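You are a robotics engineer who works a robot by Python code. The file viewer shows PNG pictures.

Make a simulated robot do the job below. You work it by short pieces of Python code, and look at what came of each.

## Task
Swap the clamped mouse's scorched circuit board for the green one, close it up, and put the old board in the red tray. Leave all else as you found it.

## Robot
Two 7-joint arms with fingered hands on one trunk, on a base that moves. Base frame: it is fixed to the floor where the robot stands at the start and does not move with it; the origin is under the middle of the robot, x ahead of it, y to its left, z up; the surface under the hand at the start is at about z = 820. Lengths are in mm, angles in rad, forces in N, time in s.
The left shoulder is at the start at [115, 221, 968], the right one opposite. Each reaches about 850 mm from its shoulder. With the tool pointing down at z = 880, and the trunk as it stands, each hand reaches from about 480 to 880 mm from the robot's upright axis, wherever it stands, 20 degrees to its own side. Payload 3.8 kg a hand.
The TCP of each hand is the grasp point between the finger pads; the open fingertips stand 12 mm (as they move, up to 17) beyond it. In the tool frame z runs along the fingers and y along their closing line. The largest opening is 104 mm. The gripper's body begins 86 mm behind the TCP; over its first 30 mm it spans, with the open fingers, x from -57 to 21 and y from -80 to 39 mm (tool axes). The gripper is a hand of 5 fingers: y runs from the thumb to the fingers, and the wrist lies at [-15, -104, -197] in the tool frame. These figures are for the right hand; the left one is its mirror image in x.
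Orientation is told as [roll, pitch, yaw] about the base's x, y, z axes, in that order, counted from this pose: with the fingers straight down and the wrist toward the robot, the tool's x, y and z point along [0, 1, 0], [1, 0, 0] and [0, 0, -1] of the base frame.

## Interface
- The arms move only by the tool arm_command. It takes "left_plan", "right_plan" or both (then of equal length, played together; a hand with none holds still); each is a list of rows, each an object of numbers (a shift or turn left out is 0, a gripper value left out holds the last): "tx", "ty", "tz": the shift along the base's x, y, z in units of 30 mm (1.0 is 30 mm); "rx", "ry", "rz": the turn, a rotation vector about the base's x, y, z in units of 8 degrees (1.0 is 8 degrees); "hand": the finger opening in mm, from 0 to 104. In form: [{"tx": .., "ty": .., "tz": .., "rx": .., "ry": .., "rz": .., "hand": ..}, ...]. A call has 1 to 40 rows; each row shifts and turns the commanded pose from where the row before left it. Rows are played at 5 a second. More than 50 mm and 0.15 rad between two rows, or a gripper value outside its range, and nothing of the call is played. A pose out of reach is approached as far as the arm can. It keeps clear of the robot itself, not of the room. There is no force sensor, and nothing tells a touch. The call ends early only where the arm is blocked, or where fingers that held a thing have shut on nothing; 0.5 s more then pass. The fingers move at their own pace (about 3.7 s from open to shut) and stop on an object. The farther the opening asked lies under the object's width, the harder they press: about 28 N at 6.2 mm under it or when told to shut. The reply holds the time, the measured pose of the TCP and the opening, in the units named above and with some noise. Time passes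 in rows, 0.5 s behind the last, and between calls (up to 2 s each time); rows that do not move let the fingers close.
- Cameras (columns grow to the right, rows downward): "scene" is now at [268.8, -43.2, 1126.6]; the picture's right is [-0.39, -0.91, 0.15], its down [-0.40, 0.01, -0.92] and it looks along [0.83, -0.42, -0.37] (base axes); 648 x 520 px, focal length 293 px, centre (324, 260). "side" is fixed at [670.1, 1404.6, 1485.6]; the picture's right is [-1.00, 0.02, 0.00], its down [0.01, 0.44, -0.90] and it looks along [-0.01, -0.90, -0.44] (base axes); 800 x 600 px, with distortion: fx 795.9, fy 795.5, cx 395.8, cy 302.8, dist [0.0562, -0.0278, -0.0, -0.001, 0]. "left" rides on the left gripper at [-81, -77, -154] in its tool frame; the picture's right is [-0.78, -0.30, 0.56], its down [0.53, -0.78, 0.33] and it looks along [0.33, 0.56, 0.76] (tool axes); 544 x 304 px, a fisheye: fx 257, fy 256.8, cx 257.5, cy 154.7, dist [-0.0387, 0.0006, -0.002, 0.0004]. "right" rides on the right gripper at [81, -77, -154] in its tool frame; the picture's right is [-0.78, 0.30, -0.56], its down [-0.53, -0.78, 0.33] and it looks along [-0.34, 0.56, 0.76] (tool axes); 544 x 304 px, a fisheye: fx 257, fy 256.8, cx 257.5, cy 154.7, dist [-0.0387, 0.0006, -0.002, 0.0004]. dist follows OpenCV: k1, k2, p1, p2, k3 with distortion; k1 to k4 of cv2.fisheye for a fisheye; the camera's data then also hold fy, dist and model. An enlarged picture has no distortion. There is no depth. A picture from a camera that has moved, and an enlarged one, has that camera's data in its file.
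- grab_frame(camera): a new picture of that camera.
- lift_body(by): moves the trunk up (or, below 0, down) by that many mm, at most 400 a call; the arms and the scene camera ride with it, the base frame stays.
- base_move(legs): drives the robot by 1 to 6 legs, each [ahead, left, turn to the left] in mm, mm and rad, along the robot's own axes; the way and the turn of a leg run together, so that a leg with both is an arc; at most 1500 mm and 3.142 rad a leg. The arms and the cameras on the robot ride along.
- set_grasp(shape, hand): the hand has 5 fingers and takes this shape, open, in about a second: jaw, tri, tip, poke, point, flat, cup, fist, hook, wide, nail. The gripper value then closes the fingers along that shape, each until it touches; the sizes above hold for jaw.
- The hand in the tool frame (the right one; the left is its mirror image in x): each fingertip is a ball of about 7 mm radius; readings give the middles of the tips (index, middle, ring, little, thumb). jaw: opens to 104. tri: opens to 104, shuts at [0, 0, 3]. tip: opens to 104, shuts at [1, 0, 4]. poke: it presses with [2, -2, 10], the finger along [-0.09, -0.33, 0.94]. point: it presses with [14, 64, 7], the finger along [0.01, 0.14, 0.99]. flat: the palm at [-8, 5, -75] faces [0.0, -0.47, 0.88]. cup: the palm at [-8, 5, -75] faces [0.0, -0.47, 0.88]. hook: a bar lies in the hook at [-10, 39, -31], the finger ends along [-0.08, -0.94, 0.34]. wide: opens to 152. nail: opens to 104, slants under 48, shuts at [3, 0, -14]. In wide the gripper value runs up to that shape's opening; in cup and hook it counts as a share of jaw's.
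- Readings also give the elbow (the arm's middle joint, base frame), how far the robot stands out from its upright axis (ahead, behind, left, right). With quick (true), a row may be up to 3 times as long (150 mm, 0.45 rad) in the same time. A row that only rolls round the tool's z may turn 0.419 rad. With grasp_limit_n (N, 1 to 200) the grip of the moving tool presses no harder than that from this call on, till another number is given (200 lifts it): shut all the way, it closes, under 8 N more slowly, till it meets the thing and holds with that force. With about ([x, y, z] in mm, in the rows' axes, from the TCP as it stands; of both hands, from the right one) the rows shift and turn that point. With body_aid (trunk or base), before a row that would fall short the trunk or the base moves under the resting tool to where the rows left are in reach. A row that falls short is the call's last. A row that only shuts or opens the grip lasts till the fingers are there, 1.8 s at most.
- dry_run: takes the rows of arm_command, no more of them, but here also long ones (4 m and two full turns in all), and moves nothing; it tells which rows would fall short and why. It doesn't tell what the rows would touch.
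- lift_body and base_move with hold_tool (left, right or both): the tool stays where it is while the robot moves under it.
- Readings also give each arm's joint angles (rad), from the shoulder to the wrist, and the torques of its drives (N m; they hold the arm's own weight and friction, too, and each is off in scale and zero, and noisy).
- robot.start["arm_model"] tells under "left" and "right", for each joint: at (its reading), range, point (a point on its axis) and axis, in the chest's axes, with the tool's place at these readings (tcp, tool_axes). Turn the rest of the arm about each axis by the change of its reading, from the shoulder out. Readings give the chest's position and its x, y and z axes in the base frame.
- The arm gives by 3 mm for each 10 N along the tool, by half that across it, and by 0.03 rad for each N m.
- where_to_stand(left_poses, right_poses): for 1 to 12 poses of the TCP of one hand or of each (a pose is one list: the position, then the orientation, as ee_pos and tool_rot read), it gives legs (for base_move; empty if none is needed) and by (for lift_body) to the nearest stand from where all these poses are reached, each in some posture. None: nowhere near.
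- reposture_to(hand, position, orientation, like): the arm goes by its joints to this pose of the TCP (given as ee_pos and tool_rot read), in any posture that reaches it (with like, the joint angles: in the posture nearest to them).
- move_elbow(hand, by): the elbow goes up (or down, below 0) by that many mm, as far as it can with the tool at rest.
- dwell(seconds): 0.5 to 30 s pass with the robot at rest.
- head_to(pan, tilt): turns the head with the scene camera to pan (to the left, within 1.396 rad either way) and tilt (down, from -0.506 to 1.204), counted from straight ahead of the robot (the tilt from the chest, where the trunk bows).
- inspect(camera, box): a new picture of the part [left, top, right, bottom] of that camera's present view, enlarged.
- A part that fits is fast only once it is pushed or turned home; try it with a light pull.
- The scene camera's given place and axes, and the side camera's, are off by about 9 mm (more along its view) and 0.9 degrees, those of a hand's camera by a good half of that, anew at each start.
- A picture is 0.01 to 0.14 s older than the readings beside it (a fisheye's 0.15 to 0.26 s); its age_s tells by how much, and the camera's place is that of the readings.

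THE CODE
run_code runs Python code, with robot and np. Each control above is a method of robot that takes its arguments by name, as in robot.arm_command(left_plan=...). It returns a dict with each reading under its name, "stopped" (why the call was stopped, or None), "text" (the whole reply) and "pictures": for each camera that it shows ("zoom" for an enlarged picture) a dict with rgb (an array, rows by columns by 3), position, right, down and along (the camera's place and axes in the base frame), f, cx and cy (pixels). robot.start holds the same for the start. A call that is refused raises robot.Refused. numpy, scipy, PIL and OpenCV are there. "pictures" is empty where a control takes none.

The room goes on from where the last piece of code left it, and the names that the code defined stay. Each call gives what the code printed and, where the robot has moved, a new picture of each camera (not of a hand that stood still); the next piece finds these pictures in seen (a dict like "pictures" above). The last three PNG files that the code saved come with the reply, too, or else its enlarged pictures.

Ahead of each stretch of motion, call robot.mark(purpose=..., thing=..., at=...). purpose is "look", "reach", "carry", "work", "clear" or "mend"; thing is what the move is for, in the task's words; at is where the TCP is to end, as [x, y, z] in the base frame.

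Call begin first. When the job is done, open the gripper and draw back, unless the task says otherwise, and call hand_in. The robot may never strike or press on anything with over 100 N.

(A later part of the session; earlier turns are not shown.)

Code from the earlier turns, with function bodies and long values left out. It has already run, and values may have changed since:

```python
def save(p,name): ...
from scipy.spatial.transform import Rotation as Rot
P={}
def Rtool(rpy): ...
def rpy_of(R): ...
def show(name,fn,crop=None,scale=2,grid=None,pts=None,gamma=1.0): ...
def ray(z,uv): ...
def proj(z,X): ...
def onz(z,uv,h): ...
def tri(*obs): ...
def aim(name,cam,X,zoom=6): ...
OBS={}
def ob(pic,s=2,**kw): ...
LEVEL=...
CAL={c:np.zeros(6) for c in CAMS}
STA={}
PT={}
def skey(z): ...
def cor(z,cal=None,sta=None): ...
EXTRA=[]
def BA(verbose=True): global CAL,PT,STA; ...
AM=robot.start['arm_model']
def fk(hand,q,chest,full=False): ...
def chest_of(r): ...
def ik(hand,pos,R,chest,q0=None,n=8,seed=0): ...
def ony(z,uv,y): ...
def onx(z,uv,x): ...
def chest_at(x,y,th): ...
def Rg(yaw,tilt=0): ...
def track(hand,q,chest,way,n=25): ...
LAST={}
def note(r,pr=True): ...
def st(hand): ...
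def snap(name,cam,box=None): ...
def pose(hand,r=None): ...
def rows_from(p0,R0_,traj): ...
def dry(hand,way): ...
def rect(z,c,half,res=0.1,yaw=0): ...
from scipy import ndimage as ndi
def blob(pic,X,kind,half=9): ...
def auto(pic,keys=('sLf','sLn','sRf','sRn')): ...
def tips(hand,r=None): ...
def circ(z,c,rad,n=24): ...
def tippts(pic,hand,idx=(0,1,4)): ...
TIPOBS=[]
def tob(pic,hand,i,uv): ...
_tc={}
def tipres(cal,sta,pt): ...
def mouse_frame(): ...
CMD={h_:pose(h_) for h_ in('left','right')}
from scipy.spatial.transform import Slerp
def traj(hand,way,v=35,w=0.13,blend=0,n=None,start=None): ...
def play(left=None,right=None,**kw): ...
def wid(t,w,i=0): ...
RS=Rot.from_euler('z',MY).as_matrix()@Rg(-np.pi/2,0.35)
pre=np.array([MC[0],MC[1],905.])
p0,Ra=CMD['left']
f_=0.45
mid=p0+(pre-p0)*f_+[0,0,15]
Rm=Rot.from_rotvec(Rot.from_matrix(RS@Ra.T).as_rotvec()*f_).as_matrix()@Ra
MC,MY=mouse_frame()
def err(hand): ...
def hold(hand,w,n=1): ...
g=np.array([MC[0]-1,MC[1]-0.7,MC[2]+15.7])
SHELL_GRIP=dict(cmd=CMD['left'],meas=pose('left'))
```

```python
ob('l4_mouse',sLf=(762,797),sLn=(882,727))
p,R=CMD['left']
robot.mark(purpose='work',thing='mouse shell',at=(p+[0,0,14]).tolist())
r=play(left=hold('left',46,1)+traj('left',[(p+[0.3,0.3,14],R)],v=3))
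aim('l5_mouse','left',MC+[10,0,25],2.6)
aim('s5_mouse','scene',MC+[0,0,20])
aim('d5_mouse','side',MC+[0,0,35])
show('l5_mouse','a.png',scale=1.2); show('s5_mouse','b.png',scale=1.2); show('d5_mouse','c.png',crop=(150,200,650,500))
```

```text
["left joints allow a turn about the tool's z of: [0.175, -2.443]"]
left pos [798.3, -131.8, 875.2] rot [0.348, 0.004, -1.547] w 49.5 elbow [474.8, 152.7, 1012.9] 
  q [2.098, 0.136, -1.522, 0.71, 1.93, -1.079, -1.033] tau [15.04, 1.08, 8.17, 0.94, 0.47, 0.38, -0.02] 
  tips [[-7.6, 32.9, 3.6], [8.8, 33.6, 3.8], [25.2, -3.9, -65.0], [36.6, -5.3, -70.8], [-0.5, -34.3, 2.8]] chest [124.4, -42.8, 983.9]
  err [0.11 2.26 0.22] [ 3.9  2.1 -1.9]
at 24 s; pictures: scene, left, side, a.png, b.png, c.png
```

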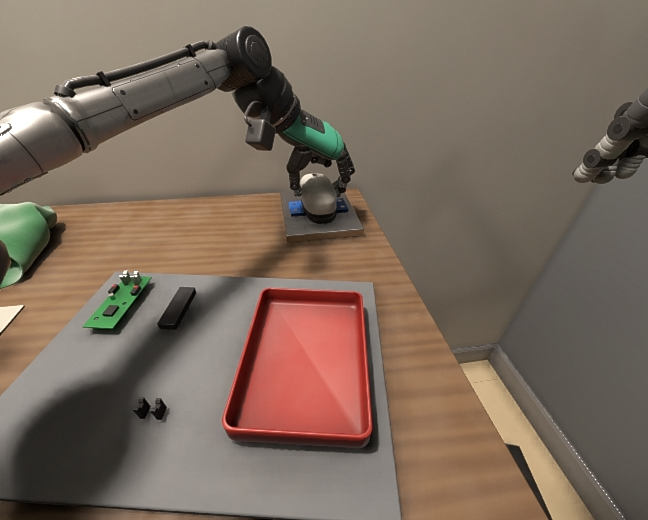

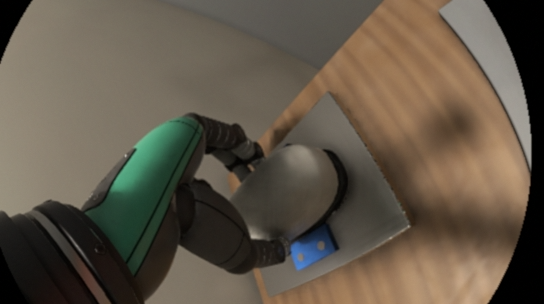

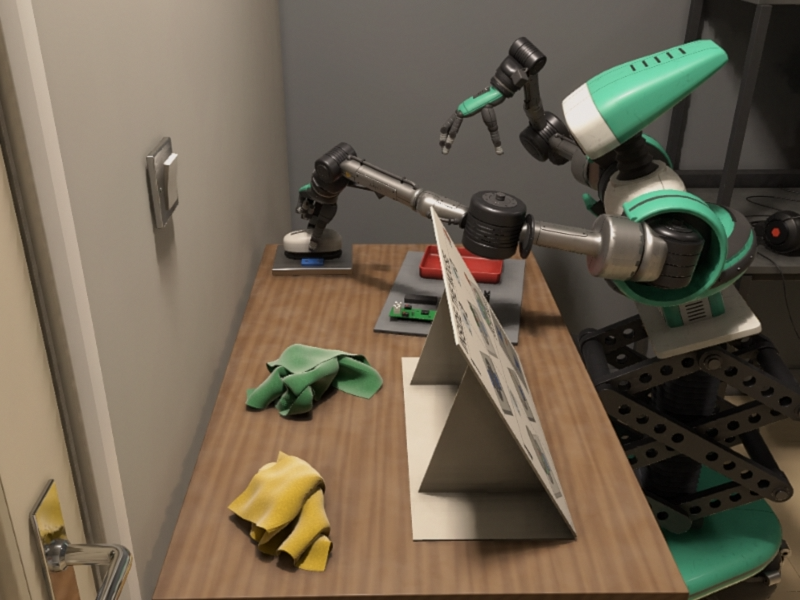

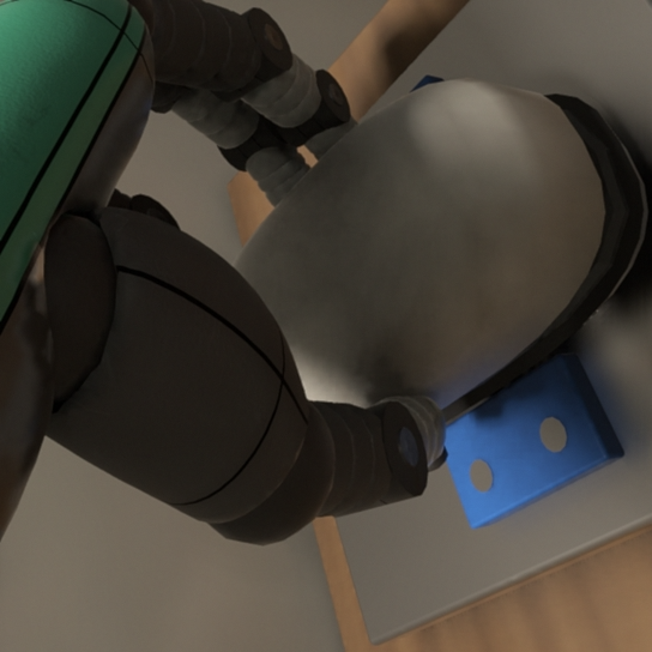

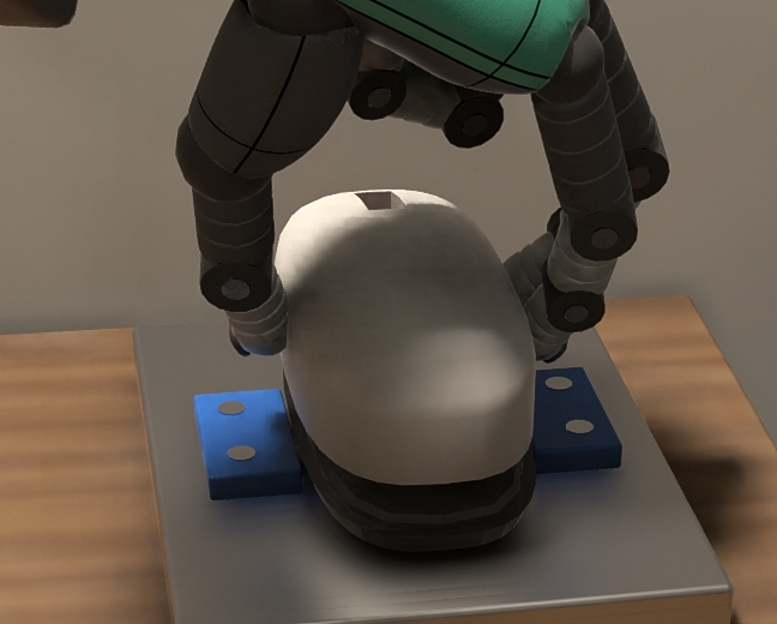

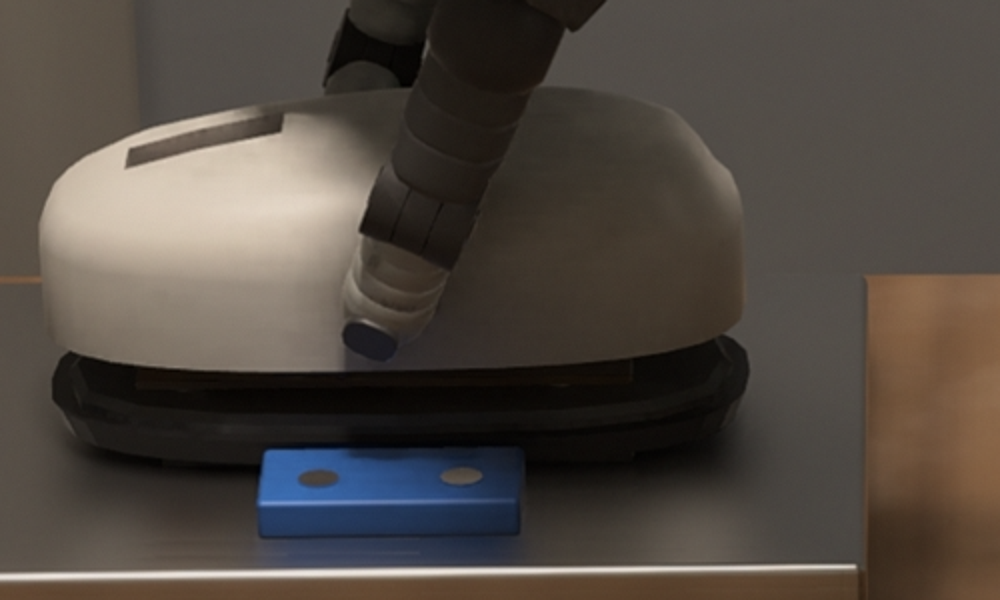

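```python
cb=onz(cor('scene0'),(44,386),821.5); ct=ony(cor('side0'),(432,207),cb[1]+2); print(cb,ct)
CARD=np.array([cb+(ct-cb)*t+[0,y,0] for t in np.linspace(0,1,40) for y in np.arange(0,300,10)])
def segd(X,a,b):
    t=np.clip((X-a)@(b-a)/((b-a)@(b-a)),0,1); return np.linalg.norm(X-a-np.outer(t,b-a),axis=1).min()
def card_clear(pts,axs):
    d=CARD-pts[3]; a=np.abs(d@axs[3]); rr=np.sqrt(np.maximum((d**2).sum(1)-a**2,0))
    return min(np.hypot(np.maximum(a-52,0),np.maximum(rr-55,0)).min(),segd(CARD,pts[3],pts[5])-40,segd(CARD,pts[5],pts[6])-55)
def sim(hand,tr,q=None,pr=True):
    chest=chest_of(LAST); m=AM[hand]; lo,hi=np.array(m['range']).T; q=np.clip(np.array(LAST[hand+'_joint angles'] if q is None else q,float),lo,hi); cl=[];worst=0
    for pt,Rt,_ in tr:
        for it in range(12):
            p,R,pts,axs=fk(hand,q,chest,True); J=np.r_[np.cross(axs,p-pts).T,200*axs.T]
            e=np.r_[pt-p,200*Rot.from_matrix(Rt@R.T).as_rotvec()]
            q=np.clip(q+(0.4 if it<5 else 1)*J.T@np.linalg.solve(J@J.T+4*np.eye(6),e),lo,hi)
        worst=max(worst,np.linalg.norm(e)); cl.append(card_clear(pts,axs))
    if pr: print(hand,len(tr),'rows; err %.1f'%worst,'card clearance min %.0f end %.0f'%(min(cl),cl[-1]),'elbow',pts[3].round(),'q',q)
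    return q
def Rz(a): return Rot.from_euler('z',a).as_matrix()
p,R=CMD['left']
for sp,ang in [([712,50],1.35),([700,5],1.35),([712,50],1.55)]:
    RD=Rz(ang)@RS
    t=traj('left',[(p+[0,0,32],R),([sp[0],sp[1],895],RD),([sp[0],sp[1],842],RD)],v=[14,35,18],blend=0.7); q=sim('left',t)
    t2=traj('left',[([670,70,900],Rg(0)),([800,-133,885],None),([800,-133,852],None)],start=t[-1][:2]); q=sim('left',t2,q)
    t3=traj('left',[([800,-133,885],None),([588,66,885],Rg(-.2)),([588,66,842],None)],start=t2[-1][:2]); q=sim('left',t3,q)
    t4=traj('left',[([604,134,842],None)],start=t3[-1][:2]); q=sim('left',t4,q); print()
print(ony(cor('d_board'),(150,422.5),0), 'shell edge',ony(cor('d_mouse'),np.array((390,686))/2,MC[1]+28))
a=onz(cor('d_board'),(150,428),PT['matFL'][2]); print(a, ony(cor('d_board'),(150,445),a[1]))
```

```text
[436.67 260.03 821.5 ] [ 586.07  262.03 1083.28]
left 18 rows; err 0.0 card clearance min 22 end 59 elbow [ 427.  294. 1083.] q [ 2.46  0.61 -2.02  1.73  1.23 -1.27  0.97]
left 13 rows; err 0.0 card clearance min 50 end 94 elbow [ 463.  116. 1042.] q [ 2.23  0.   -1.87  0.81  1.45 -1.16  0.99]
left 13 rows; err 0.0 card clearance min 50 end 79 elbow [ 352.  401. 1050.] q [ 2.53  1.08 -1.95  2.26  1.28 -1.21  1.16]
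left 4 rows; err 0.0 card clearance min 43 end 43 elbow [ 309.  434. 1021.] q [ 2.55  1.29 -1.98  2.23  1.3  -1.18  0.91]

left 18 rows; err 0.0 card clearance min 25 end 59 elbow [ 437.  259. 1093.] q [ 2.47  0.49 -2.02  1.7   1.26 -1.29  1.05]
left 13 rows; err 0.0 card clearance min 53 end 95 elbow [ 463.  115. 1044.] q [ 2.24  0.   -1.89  0.81  1.47 -1.15  0.99]
left 13 rows; err 0.0 card clearance min 53 end 80 elbow [ 351.  400. 1053.] q [ 2.56  1.07 -1.98  2.26  1.29 -1.19  1.16]
left 4 rows; err 0.0 card clearance min 43 end 43 elbow [ 309.  434. 1023.] q [ 2.58  1.28 -2.01  2.23  1.31 -1.17  0.92]

left 20 rows; err 0.0 card clearance min 24 end 60 elbow [ 434.  270. 1091.] q [ 2.47  0.52 -2.05  1.66  1.27 -1.38  1.13]
left 13 rows; err 0.0 card clearance min 52 end 95 elbow [ 463.  115. 1043.] q [ 2.24  0.   -1.88  0.81  1.47 -1.15  0.99]
left 13 rows; err 0.0 card clearance min 53 end 80 elbow [ 351.  400. 1053.] q [ 2.56  1.07 -1.98  2.26  1.29 -1.2   1.16]
left 4 rows; err 0.0 card clearance min 43 end 43 elbow [ 309.  434. 1023.] q [ 2.57  1.28 -2.01  2.23  1.31 -1.17  0.92]

[610.86   0.   730.31] shell edge [ 799.44 -105.2   843.91]
[618.63 184.19 828.12] [618.56 184.19 822.53]
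at 24 s; pictures: none, as the robot has not moved
```

```python
p,R=CMD['left']; RD=Rz(1.35)@RS; ZT=822.2
zd=SHELL_GRIP['cmd'][0][2]-(843.9-ZT)
t=traj('left',[(p+[0,0,34],R),([745,-75,908],Rz(0.95)@RS),([712,50,885],RD),([712,50,zd+8],RD),([712,50,zd+0.3],RD)],v=[14,35,35,20,6],blend=0.7); sim('left',t)
robot.mark(purpose='carry',thing='mouse shell',at=[712,50,float(zd)])
r=play(left=t); print(tips('left'))
X=np.array([712,50,840.])
aim('l6','left',X,2.6); aim('s6','scene',X,4.5); aim('d6','side',X)
show('l6','a.png',scale=1.2); show('s6','b.png',scale=1.5); show('d6','c.png',crop=(150,100,650,500),scale=1.5)
```

```text
left 19 rows; err 0.0 card clearance min 33 end 64 elbow [ 425.  290. 1092.] q [ 2.5   0.59 -2.08  1.74  1.25 -1.23  0.99]
["left joints allow a turn about the tool's z of: [2.094, -1.92]"]
left pos [713.9, 50.0, 839.5] rot [0.347, 0.001, -0.195] w 49.8 elbow [422.3, 290.9, 1087.9] 
  q [2.508, 0.597, -2.077, 1.733, 1.26, -1.23, 0.981] tau [11.28, -0.09, 10.14, -2.35, -0.57, -0.01, -0.03] 
  tips [[-7.6, 32.9, 3.6], [8.8, 33.6, 3.8], [25.2, -3.9, -65.0], [36.6, -5.3, -70.8], [-0.5, -34.3, 2.8]] chest [125.7, -43.6, 983.2]
  err [ 1.9   0.   -0.08] [-2.7  1.6  0.1]
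[[745.02  37.82 833.5 ]
 [748.72  52.88 838.89]
 [710.45  52.3  909.2 ]
 [710.78  61.16 918.53]
 [680.34  57.12 836.73]]
at 28 s; pictures: scene, left, side, a.png, b.png, c.png
```

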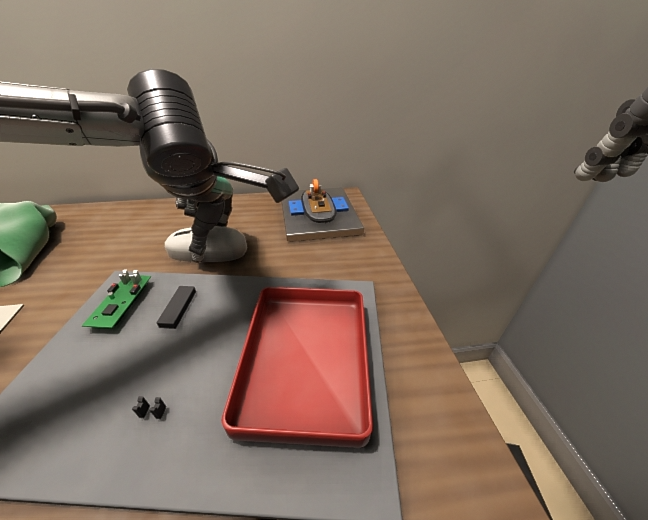

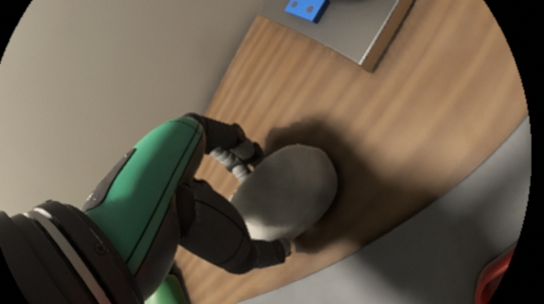

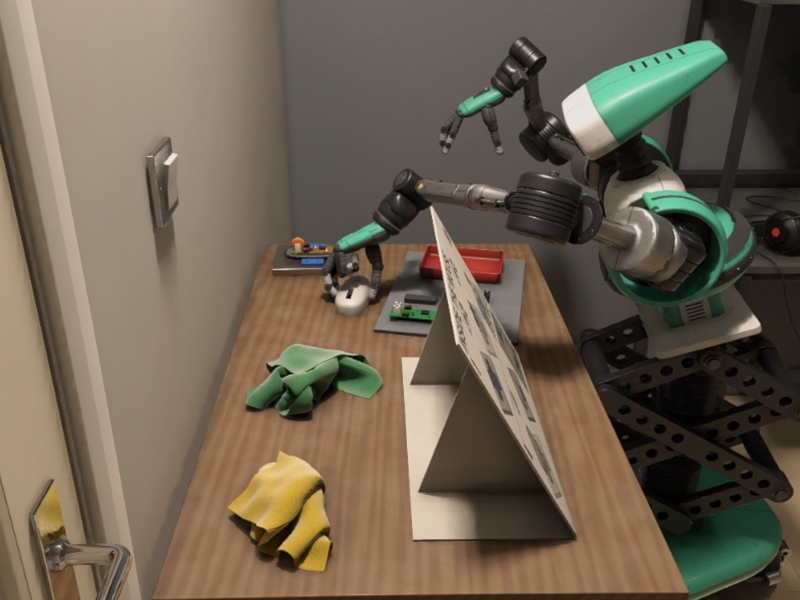

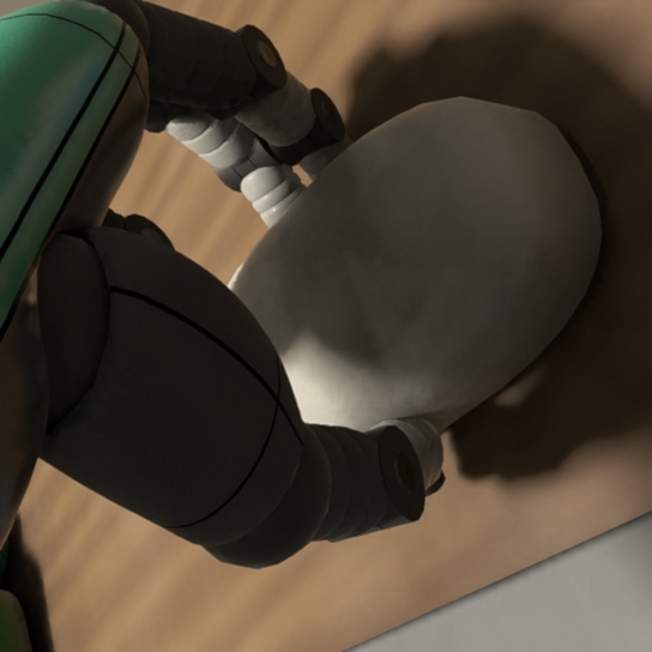

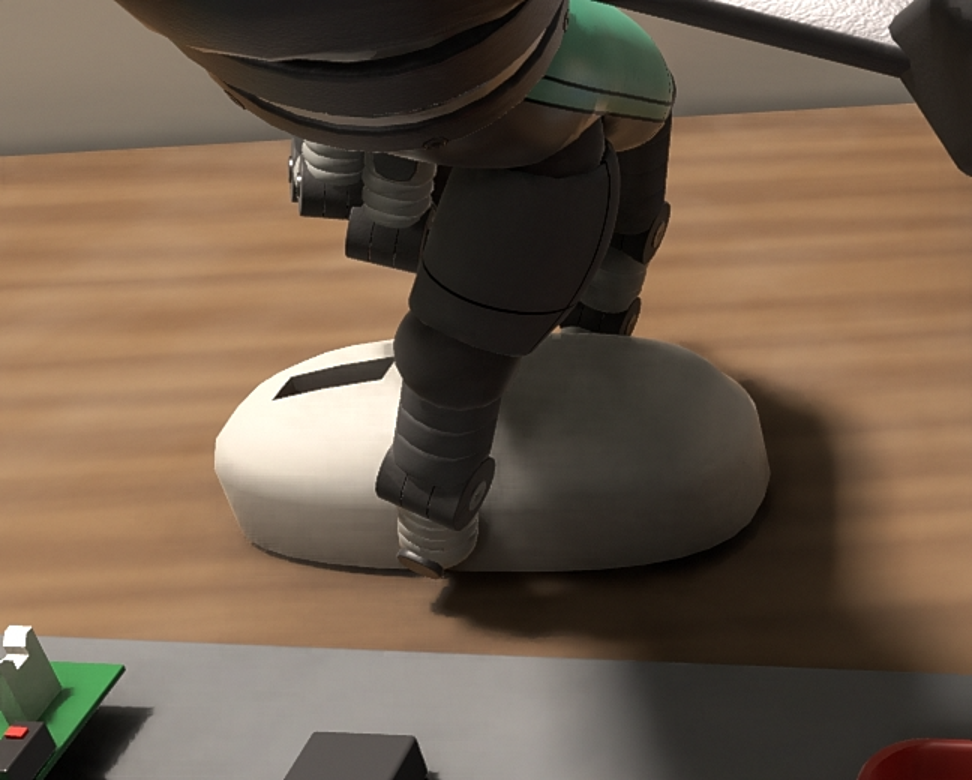

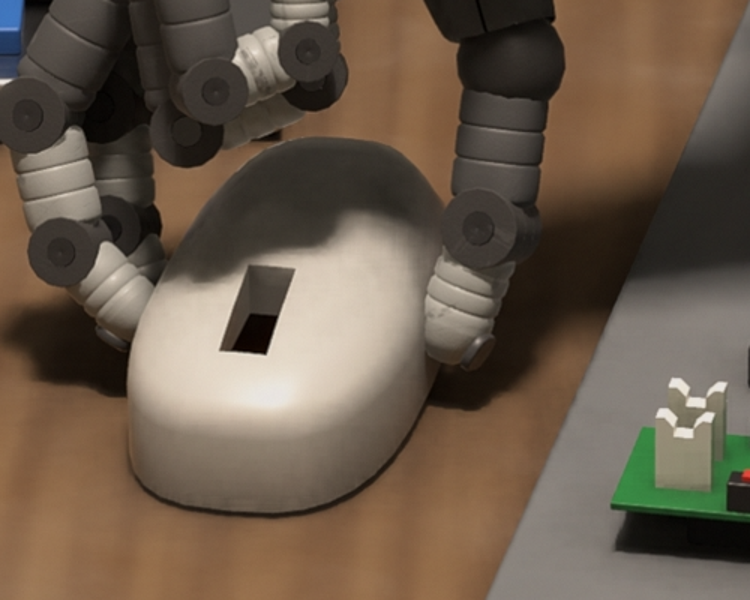

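```python
SHELL_DOWN=dict(cmd=CMD['left'],meas=pose('left'))
p,R=CMD['left']
robot.mark(purpose='clear',thing='mouse shell',at=[665,60,905])
t=traj('left',[(p+[0,0,45],R),([665,60,905],Rg(0))],v=[20,30],blend=0.6); wid(t,96,3); sim('left',t)
r=play(left=hold('left',68,1)+t)
aim('s7','scene',MC+[0,0,10],9); auto('s7'); aim('d7','side',MC+[0,0,10],9); auto('d7')
aim('r7','right',MC+[0,0,10],6); auto('r7')
show('s7','a.png',gamma=0.7); show('d7','b.png',gamma=0.7,crop=(100,130,700,450)); show('r7','c.png',gamma=0.7)
```

```text
left 8 rows; err 0.0 card clearance min 65 end 77 elbow [ 382.  351. 1094.] q [ 2.62  0.84 -1.97  1.9   1.43 -1.27  1.17]
["left joints allow a turn about the tool's z of: [2.618, -2.094]"]
left pos [666.5, 60.5, 905.5] rot [0.001, -0.002, 0.001] w 95.4 elbow [381.3, 350.1, 1095.1] 
  q [2.634, 0.836, -1.977, 1.897, 1.436, -1.264, 1.173] tau [8.87, -0.88, 10.17, -2.18, -0.42, 0.18, -0.04] 
  tips [[-9.5, 54.4, 4.0], [9.6, 54.7, 4.2], [25.0, -6.8, -56.0], [36.2, -8.4, -62.1], [-0.5, -56.8, 3.3]] chest [125.5, -43.6, 983.7]
  err [1.5 0.5 0.5] [ 1. -2.  1.]
s7 [('sLf', [-0.04, -0.19]), ('sLn', [-0.02, -0.18]), ('sRf', [-0.09, -0.08]), ('sRn', [-0.07, -0.07])]
d7 [('sLf', [-0.06, 0.09]), ('sLn', [-0.11, -0.03]), ('sRn', [-0.22, -0.38])]
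r7 [('sLf', [0.83, 0.24]), ('sLn', [0.73, 0.25]), ('sRf', [0.61, 0.15]), ('sRn', [0.53, 0.16])]
at 31 s; pictures: scene, left, side, a.png, b.png, c.png
```

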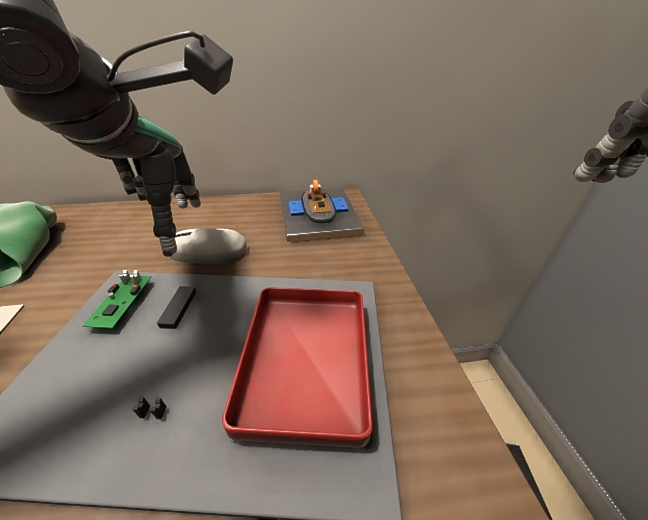

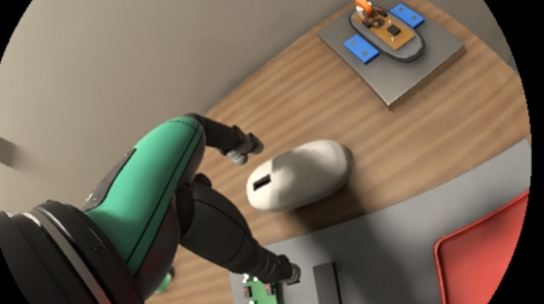

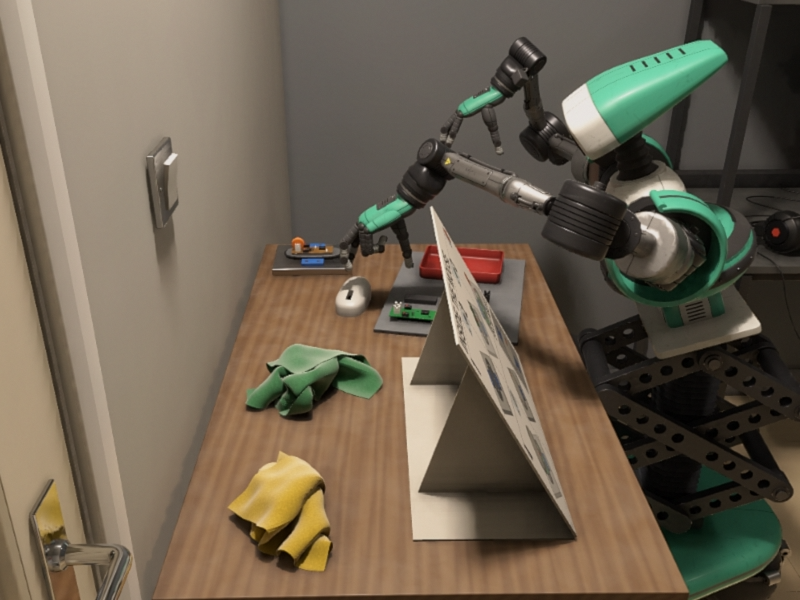

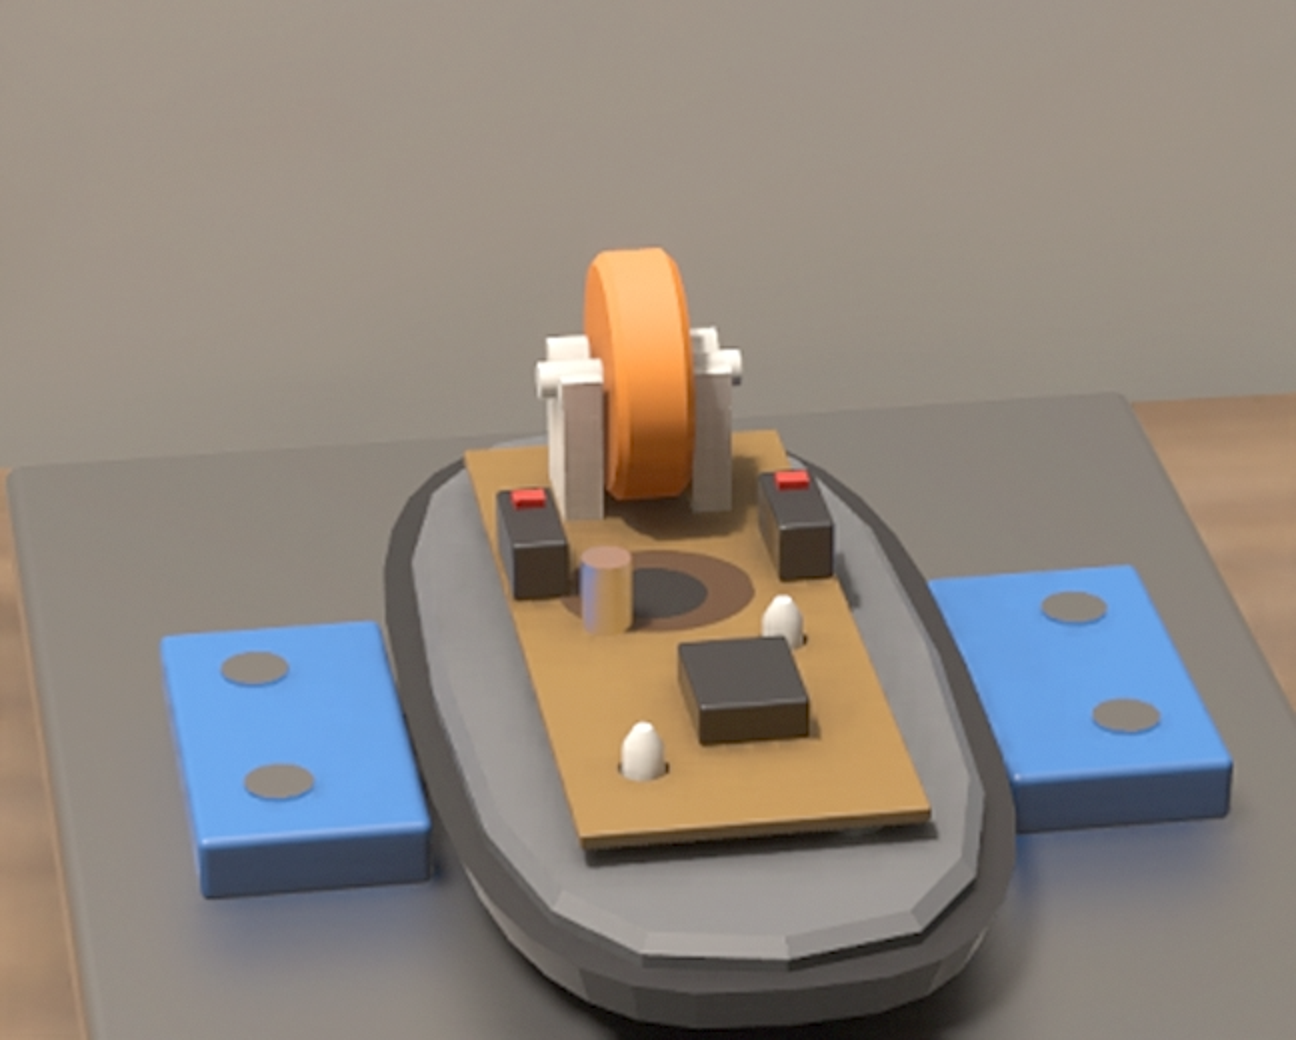

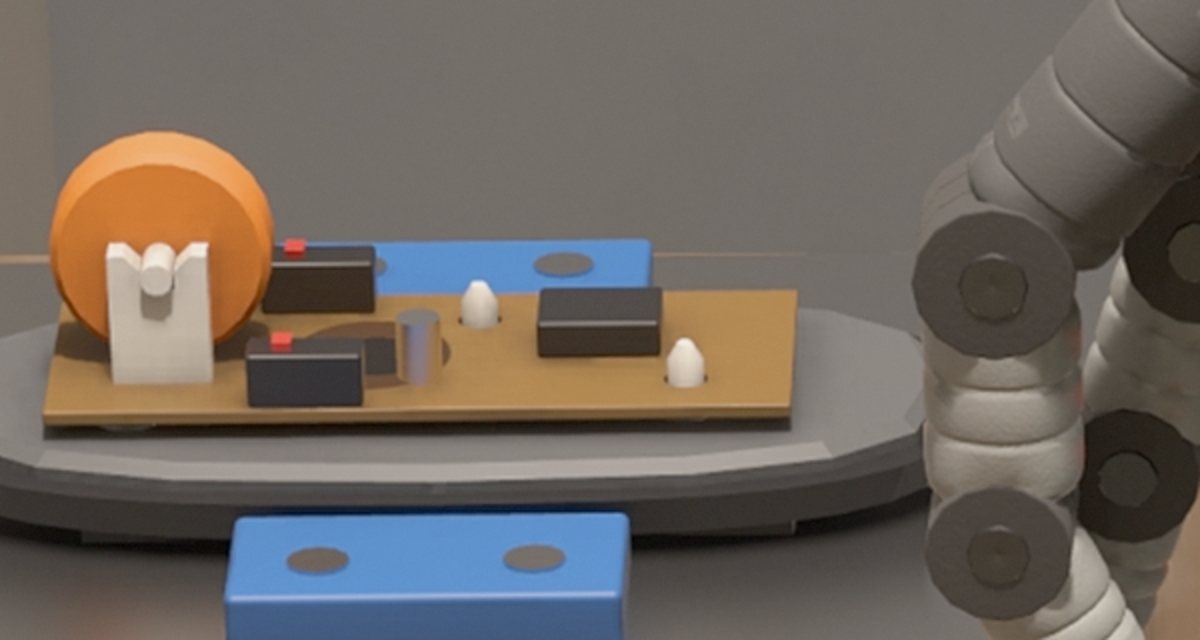

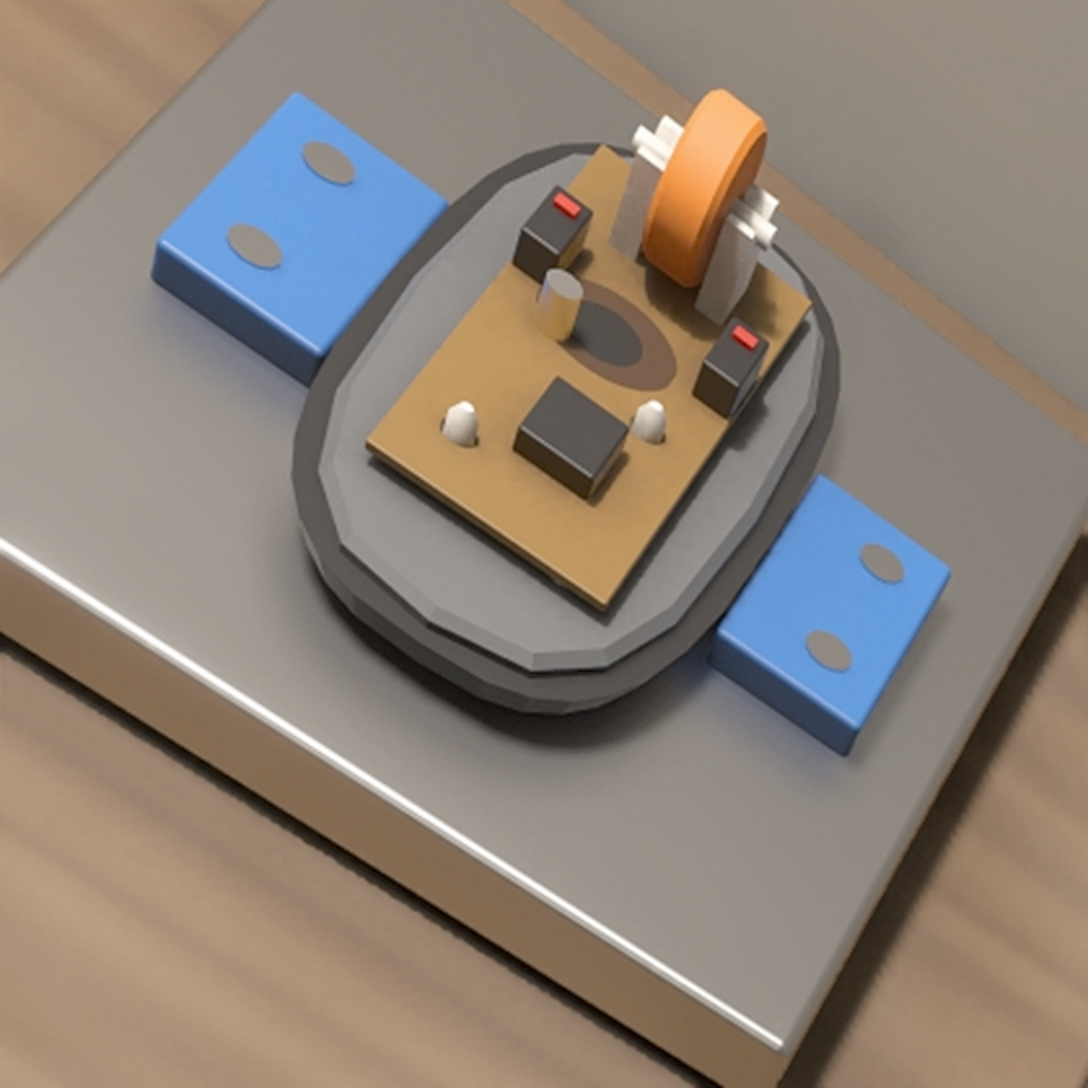

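```python
aim('l7','left',MC+[0,0,10],3.2); auto('l7'); show('l7','a.png',gamma=0.7)
def obc(pic,off,s=2,**kw):
    for k,v in kw.items(): OBS[(pic,k)]=np.array(v,float)/s+off
ob('s7',oRL=(582,838),oRR=(930,812),oFL=(464,451),oFR=(778,430),oredL=(528,496),oredR=(792,477),ocap=(605,558),pA=(644,725),pB=(783,598))
obc('d7',(100,130),oRL=(791,405),oRR=(797,290),oFL=(43,413),oredL=(282,338),oredR=(295,244),ocap=(418,319),pA=(685,341),pB=(479,283),axL=(157,279))
ob('r7',oRL=(365,442),oRR=(605,602),oFL=(604,143),oFR=(812,301),oredL=(567,204),oredR=(745,335),ocap=(563,284),pA=(467,406),pB=(655,405))
OBS.pop(('d7','sRn'),None)
LEVEL.append(['oRL','oRR','oFL','oFR'])
BA(); MC,MY=mouse_frame(); print(MC,MY)
def tom(X): return Rz(-MY)@(np.array(X)-MC)
def frm(X): return Rz(MY)@np.array(X,float)+MC
for k in ['oRL','oRR','oFL','oFR','oredL','oredR','ocap','pA','pB']: print(k,PT[k],tom(PT[k]))
```

```text
l7 [('sLf', [-0.46, -0.53]), ('sLn', [-0.57, -0.9]), ('sRf', [2.22, -2.29]), ('sRn', [1.98, -2.72])]
d3_mouse rms 0.36 []
d4_mouse rms 0.12 []
d7 rms 0.23 []
d_board rms 0.32 []
d_mouse rms 0.35 []
l1_mouse rms 0.31 []
l2_mouse rms 0.19 []
l3_mouse rms 0.59 []
l4_mouse rms 0.19 []
l7 rms 2.11 [('sLf', [0.2, -3.4]), ('sLn', [-0.9, -3.0]), ('sRf', [0.9, 1.9]), ('sRn', [-0.3, 3.1])]
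l_board rms 0.29 []
l_mouse rms 0.36 []
l_rest rms 0.26 []
r1_mouse rms 0.17 []
r7 rms 0.38 []
r_board rms 0.29 []
r_mouse rms 0.42 []
r_rest rms 0.24 []
s1_board rms 0.09 []
s1_mouse rms 0.18 []
s3_mouse rms 0.26 []
s4_mouse rms 0.01 []
s7 rms 0.36 []
s_board rms 0.29 []
s_mouse rms 0.34 []
s_rest rms 0.26 []
scene0 rms 0.23 []
side0 rms 0.36 []
scene [-2.92 -6.42  6.5   5.11 -4.37  5.55] +- [0.67 0.58 0.58 1.32 1.53 1.32]
side [-0.86 -3.53 14.01 -1.8  11.08 -3.3 ] +- [2.17 1.89 2.45 1.21 1.33 1.04]
left [-3.64 -2.71 -5.23  2.9  -7.55 -8.52] +- [0.46 0.46 0.43 1.7  1.85 1.29]
right [ -1.09  -3.91 -10.15   0.53   0.66  -5.19] +- [0.43 0.49 0.48 1.57 1.49 1.17]
[ 799.3  -133.28  844.21] 0.02699055203825673
oRL [ 758.7  -117.49  851.21] [-40.16  16.88   7.  ]
oRR [ 759.65 -151.04  851.27] [-40.11 -16.68   7.06]
oFL [ 842.52 -115.23  851.35] [43.69 16.88  7.14]
oFR [ 843.45 -149.07  851.31] [ 43.71 -16.97   7.1 ]
oredL [ 815.71 -119.14  858.77] [16.78 13.69 14.56]
oredR [ 816.31 -146.41  858.97] [ 16.65 -13.58  14.76]
ocap [ 800.91 -125.1   858.67] [ 1.83  8.14 14.47]
pA [ 770.97 -125.04  855.95] [-28.09   9.    11.74]
pB [ 795.25 -142.25  855.97] [-4.29 -8.86 11.76]
at 31 s; pictures: a.png
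```

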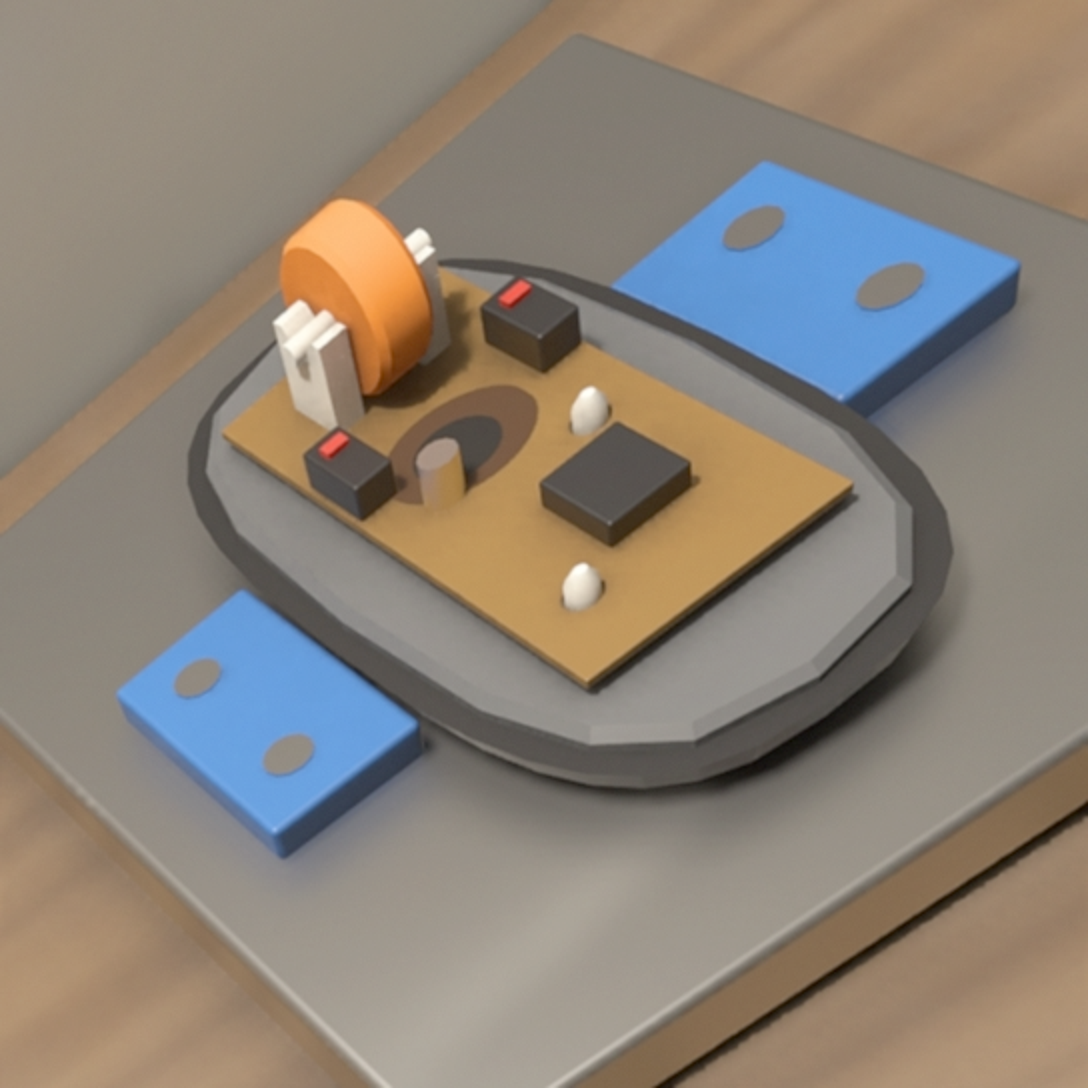

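```python
print({k:v for k,v in P['l7'].items() if k not in('rgb','read')})
pts=dict(oRL=(590,680),oRR=(855,484),oFL=(221,433),oredL=(334,443),oredR=(514,292),ocap=(437,457),pA=(583,568),pB=(591,390),sLf=(197,678),sLn=(288,755),sRf=(754,228),sRn=(889,286))
z=cor('l7',sta={})
for k,v in pts.items(): print(k,np.array(v)/2-proj(z,PT[k]))
for zz in (2.5,4):
    aim('l7b','left',MC+[0,0,10],zz); print(P['l7b']['f'],P['l7b']['cx'],P['l7b']['cy'],P['l7b']['rgb'].shape); STA.pop(skey(P['l7b']),None); auto('l7b')
    for k in list(OBS):
        if k[0]=='l7b': OBS.pop(k)
```

```text
{'position': array([ 587.3,  -21.3, 1059. ]), 'right': array([-0.3 , -0.78, -0.56]), 'down': array([-0.78,  0.54, -0.33]), 'along': array([ 0.56,  0.33, -0.76]), 'f': 861.9, 'cx': -268.7, 'cy': 766.9, 'age_s': 0.22, 'cam': 'left', 'st': 11}
oRL [ 5.21 -3.5 ]
oRR [ 5.89 -5.69]
oFL [-0.85  1.07]
oredL [ 0.1  -1.51]
oredR [-0.65 -3.38]
ocap [ 1.28 -1.34]
pA [ 4.61 -3.18]
pB [ 3.23 -5.04]
sLf [1.42 1.12]
sLn [2.77 0.84]
sRf [ 2.06 -5.72]
sRn [ 2.8  -7.24]
648.6 -159.9 620.1 (544, 544, 3)
l7b [('sLf', [-0.76, -0.1]), ('sLn', [-0.81, -0.42]), ('sRf', [1.41, -1.42]), ('sRn', [1.37, -1.76])]
1024.8 -360.8 886.0 (544, 544, 3)
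l7b [('sLf', [-0.67, -0.11]), ('sLn', [-0.74, -0.44]), ('sRf', [1.52, -1.47]), ('sRn', [1.47, -1.81])]
at 31 s; pictures: 175_zoom.png, 177_zoom.png, 178_zoom.png
```

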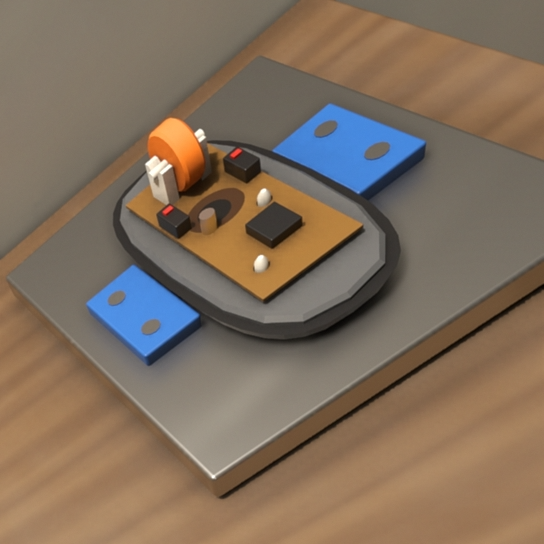

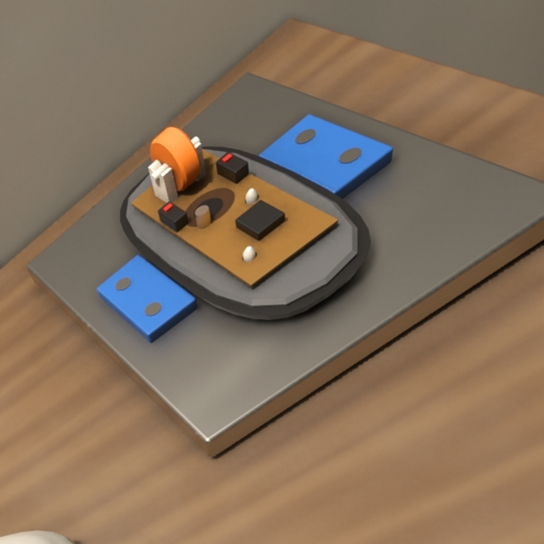

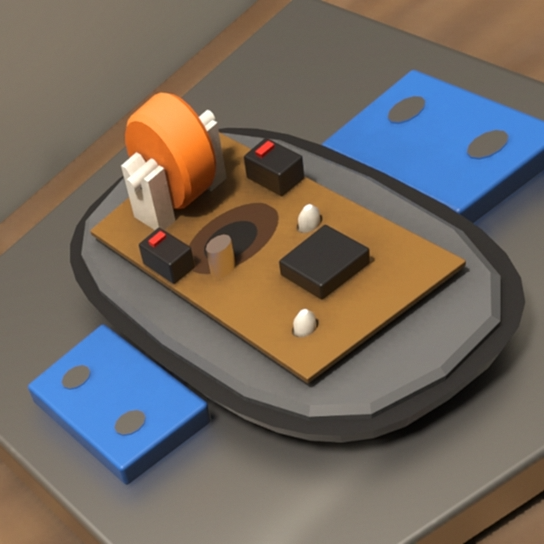

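```python
aim('l7c','left',[600,100,838],2.5); z=cor('l7c'); show('l7c','a.png',pts=proj(z,[PT[k] for k in PT if k[0] in 'gk']),gamma=0.7)
T=tips('left')
aim('d7_tips','side',pose('left')[0]); show('d7_tips','b.png',pts=tippts('d7_tips','left'),gamma=0.7,crop=(100,200,700,400))
aim('s7_tips','scene',T[[0,4]].mean(0),6); show('s7_tips','c.png',pts=tippts('s7_tips','left'),gamma=0.6,scale=1.3)
```

```text
at 31 s; pictures: a.png, b.png, c.png
```

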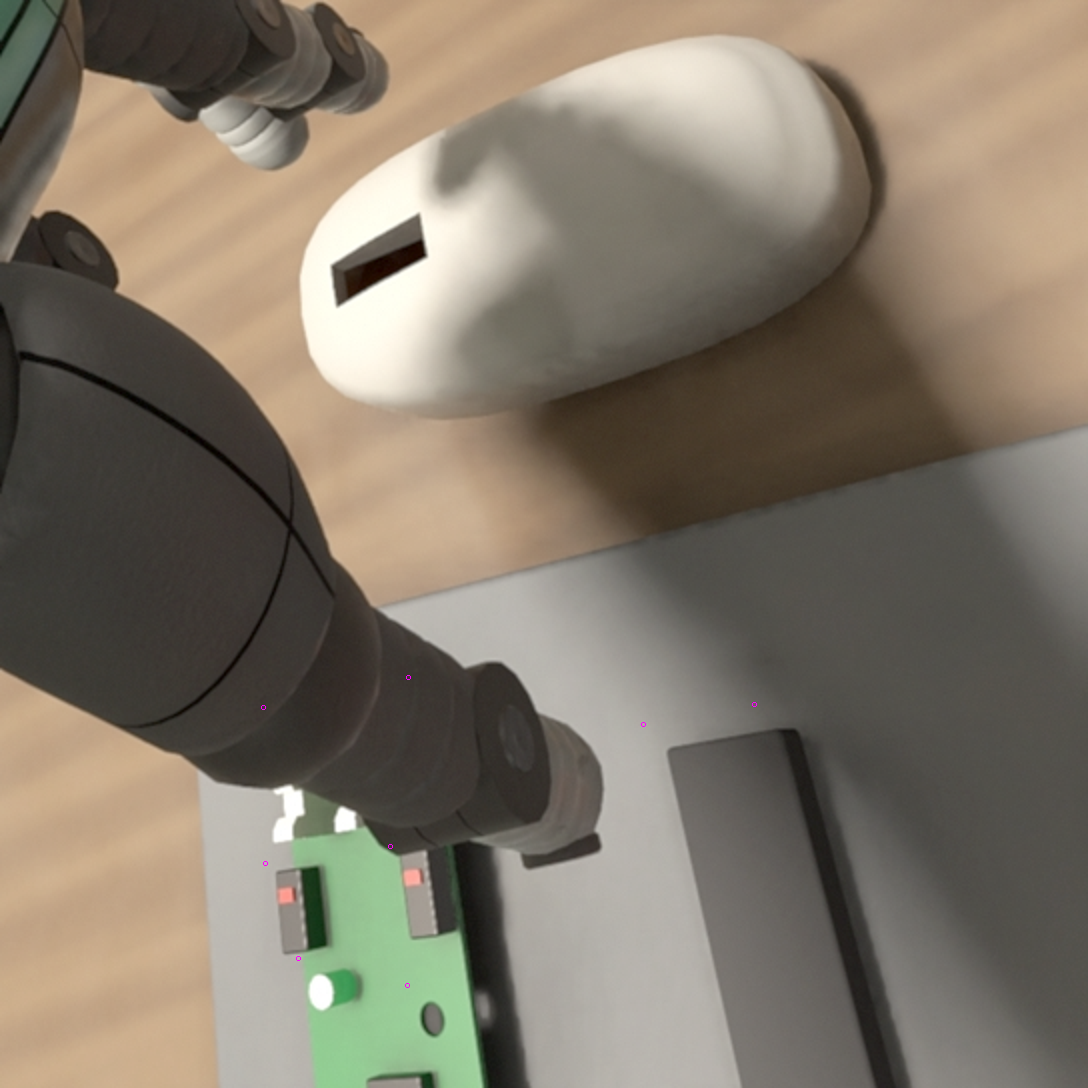

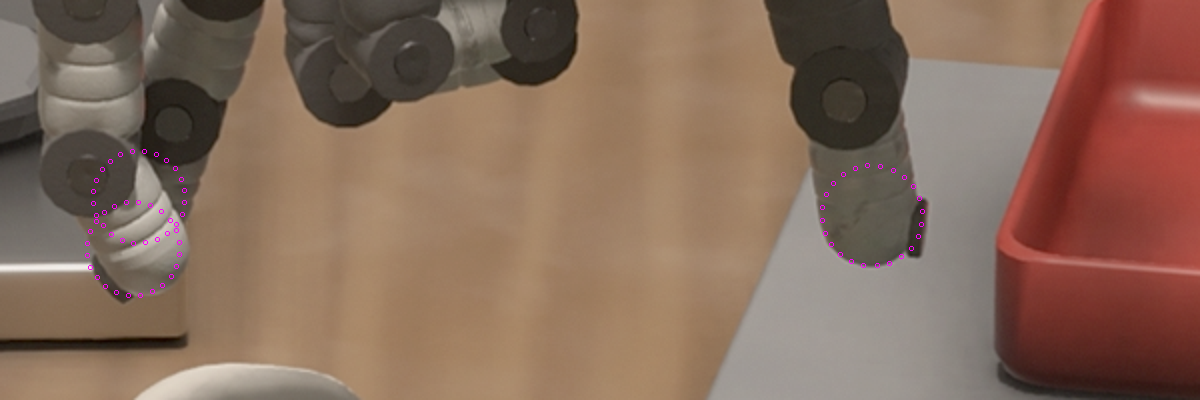

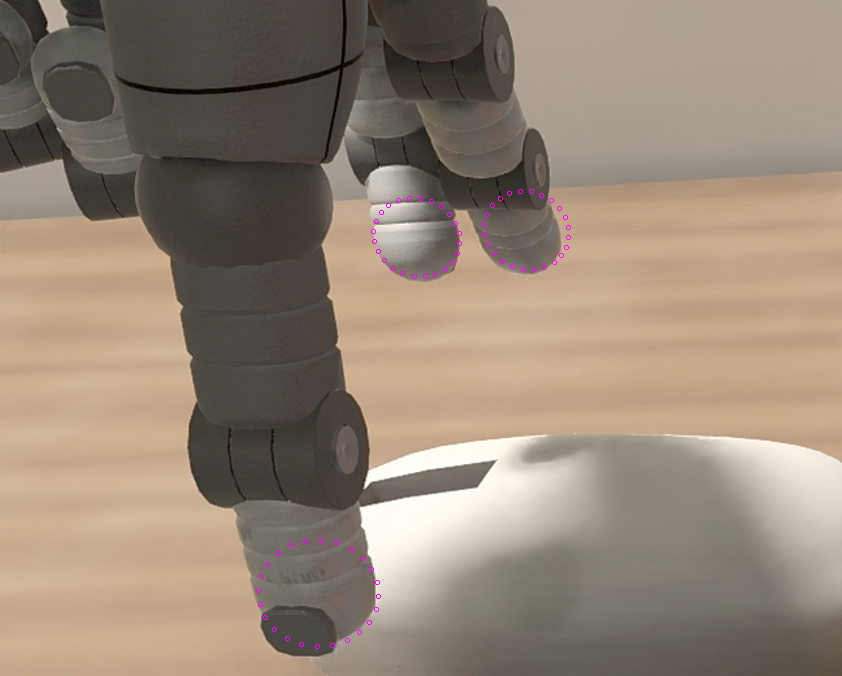

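```python
for k in list(OBS):
    if k[0]=='l7': OBS.pop(k)
robot.mark(purpose='reach',thing='scroll wheel',at=[831,-132,868])
r=note(robot.set_grasp(shape='tip',hand='right')); st('right')
BA(False)
aim('l8','left',MC+[0,0,10],3.2); auto('l8'); show('l8','a.png',gamma=0.7,pts=proj(cor('l8'),[PT[k] for k in PT if k[0] in 'op']))
aim('l8c','left',[600,100,838],2.5); auto('l8c',('gB',)); show('l8c','b.png',pts=proj(cor('l8c'),[PT[k] for k in PT if k[0] in 'gk']),gamma=0.7,scale=1.5)
```

```text
right pos [458.7, -312.4, 1010.8] rot [0.001, 0.001, -0.11] w 97.6 elbow [257.0, -534.0, 977.9] 
  q [1.869, 1.107, -0.578, 2.236, -1.621, 2.005, -2.176] tau [12.23, 0.26, 4.52, -2.34, -0.41, -0.57, -0.1] 
  tips [[-0.1, 57.7, 2.1], [-8.9, -4.1, -43.5], [-24.7, -7.2, -51.8], [-36.0, -9.8, -55.8], [0.8, -58.4, 1.6]] chest [125.4, -43.6, 983.7]
l8 [('sLf', [-2.85, -0.04]), ('sLn', [-2.63, -0.07]), ('sRf', [-2.84, 0.51]), ('sRn', [-2.59, 0.44])]
l8c [('gB', [-2.1, -0.83])]
at 36 s; pictures: scene, right, side, a.png, b.png
```

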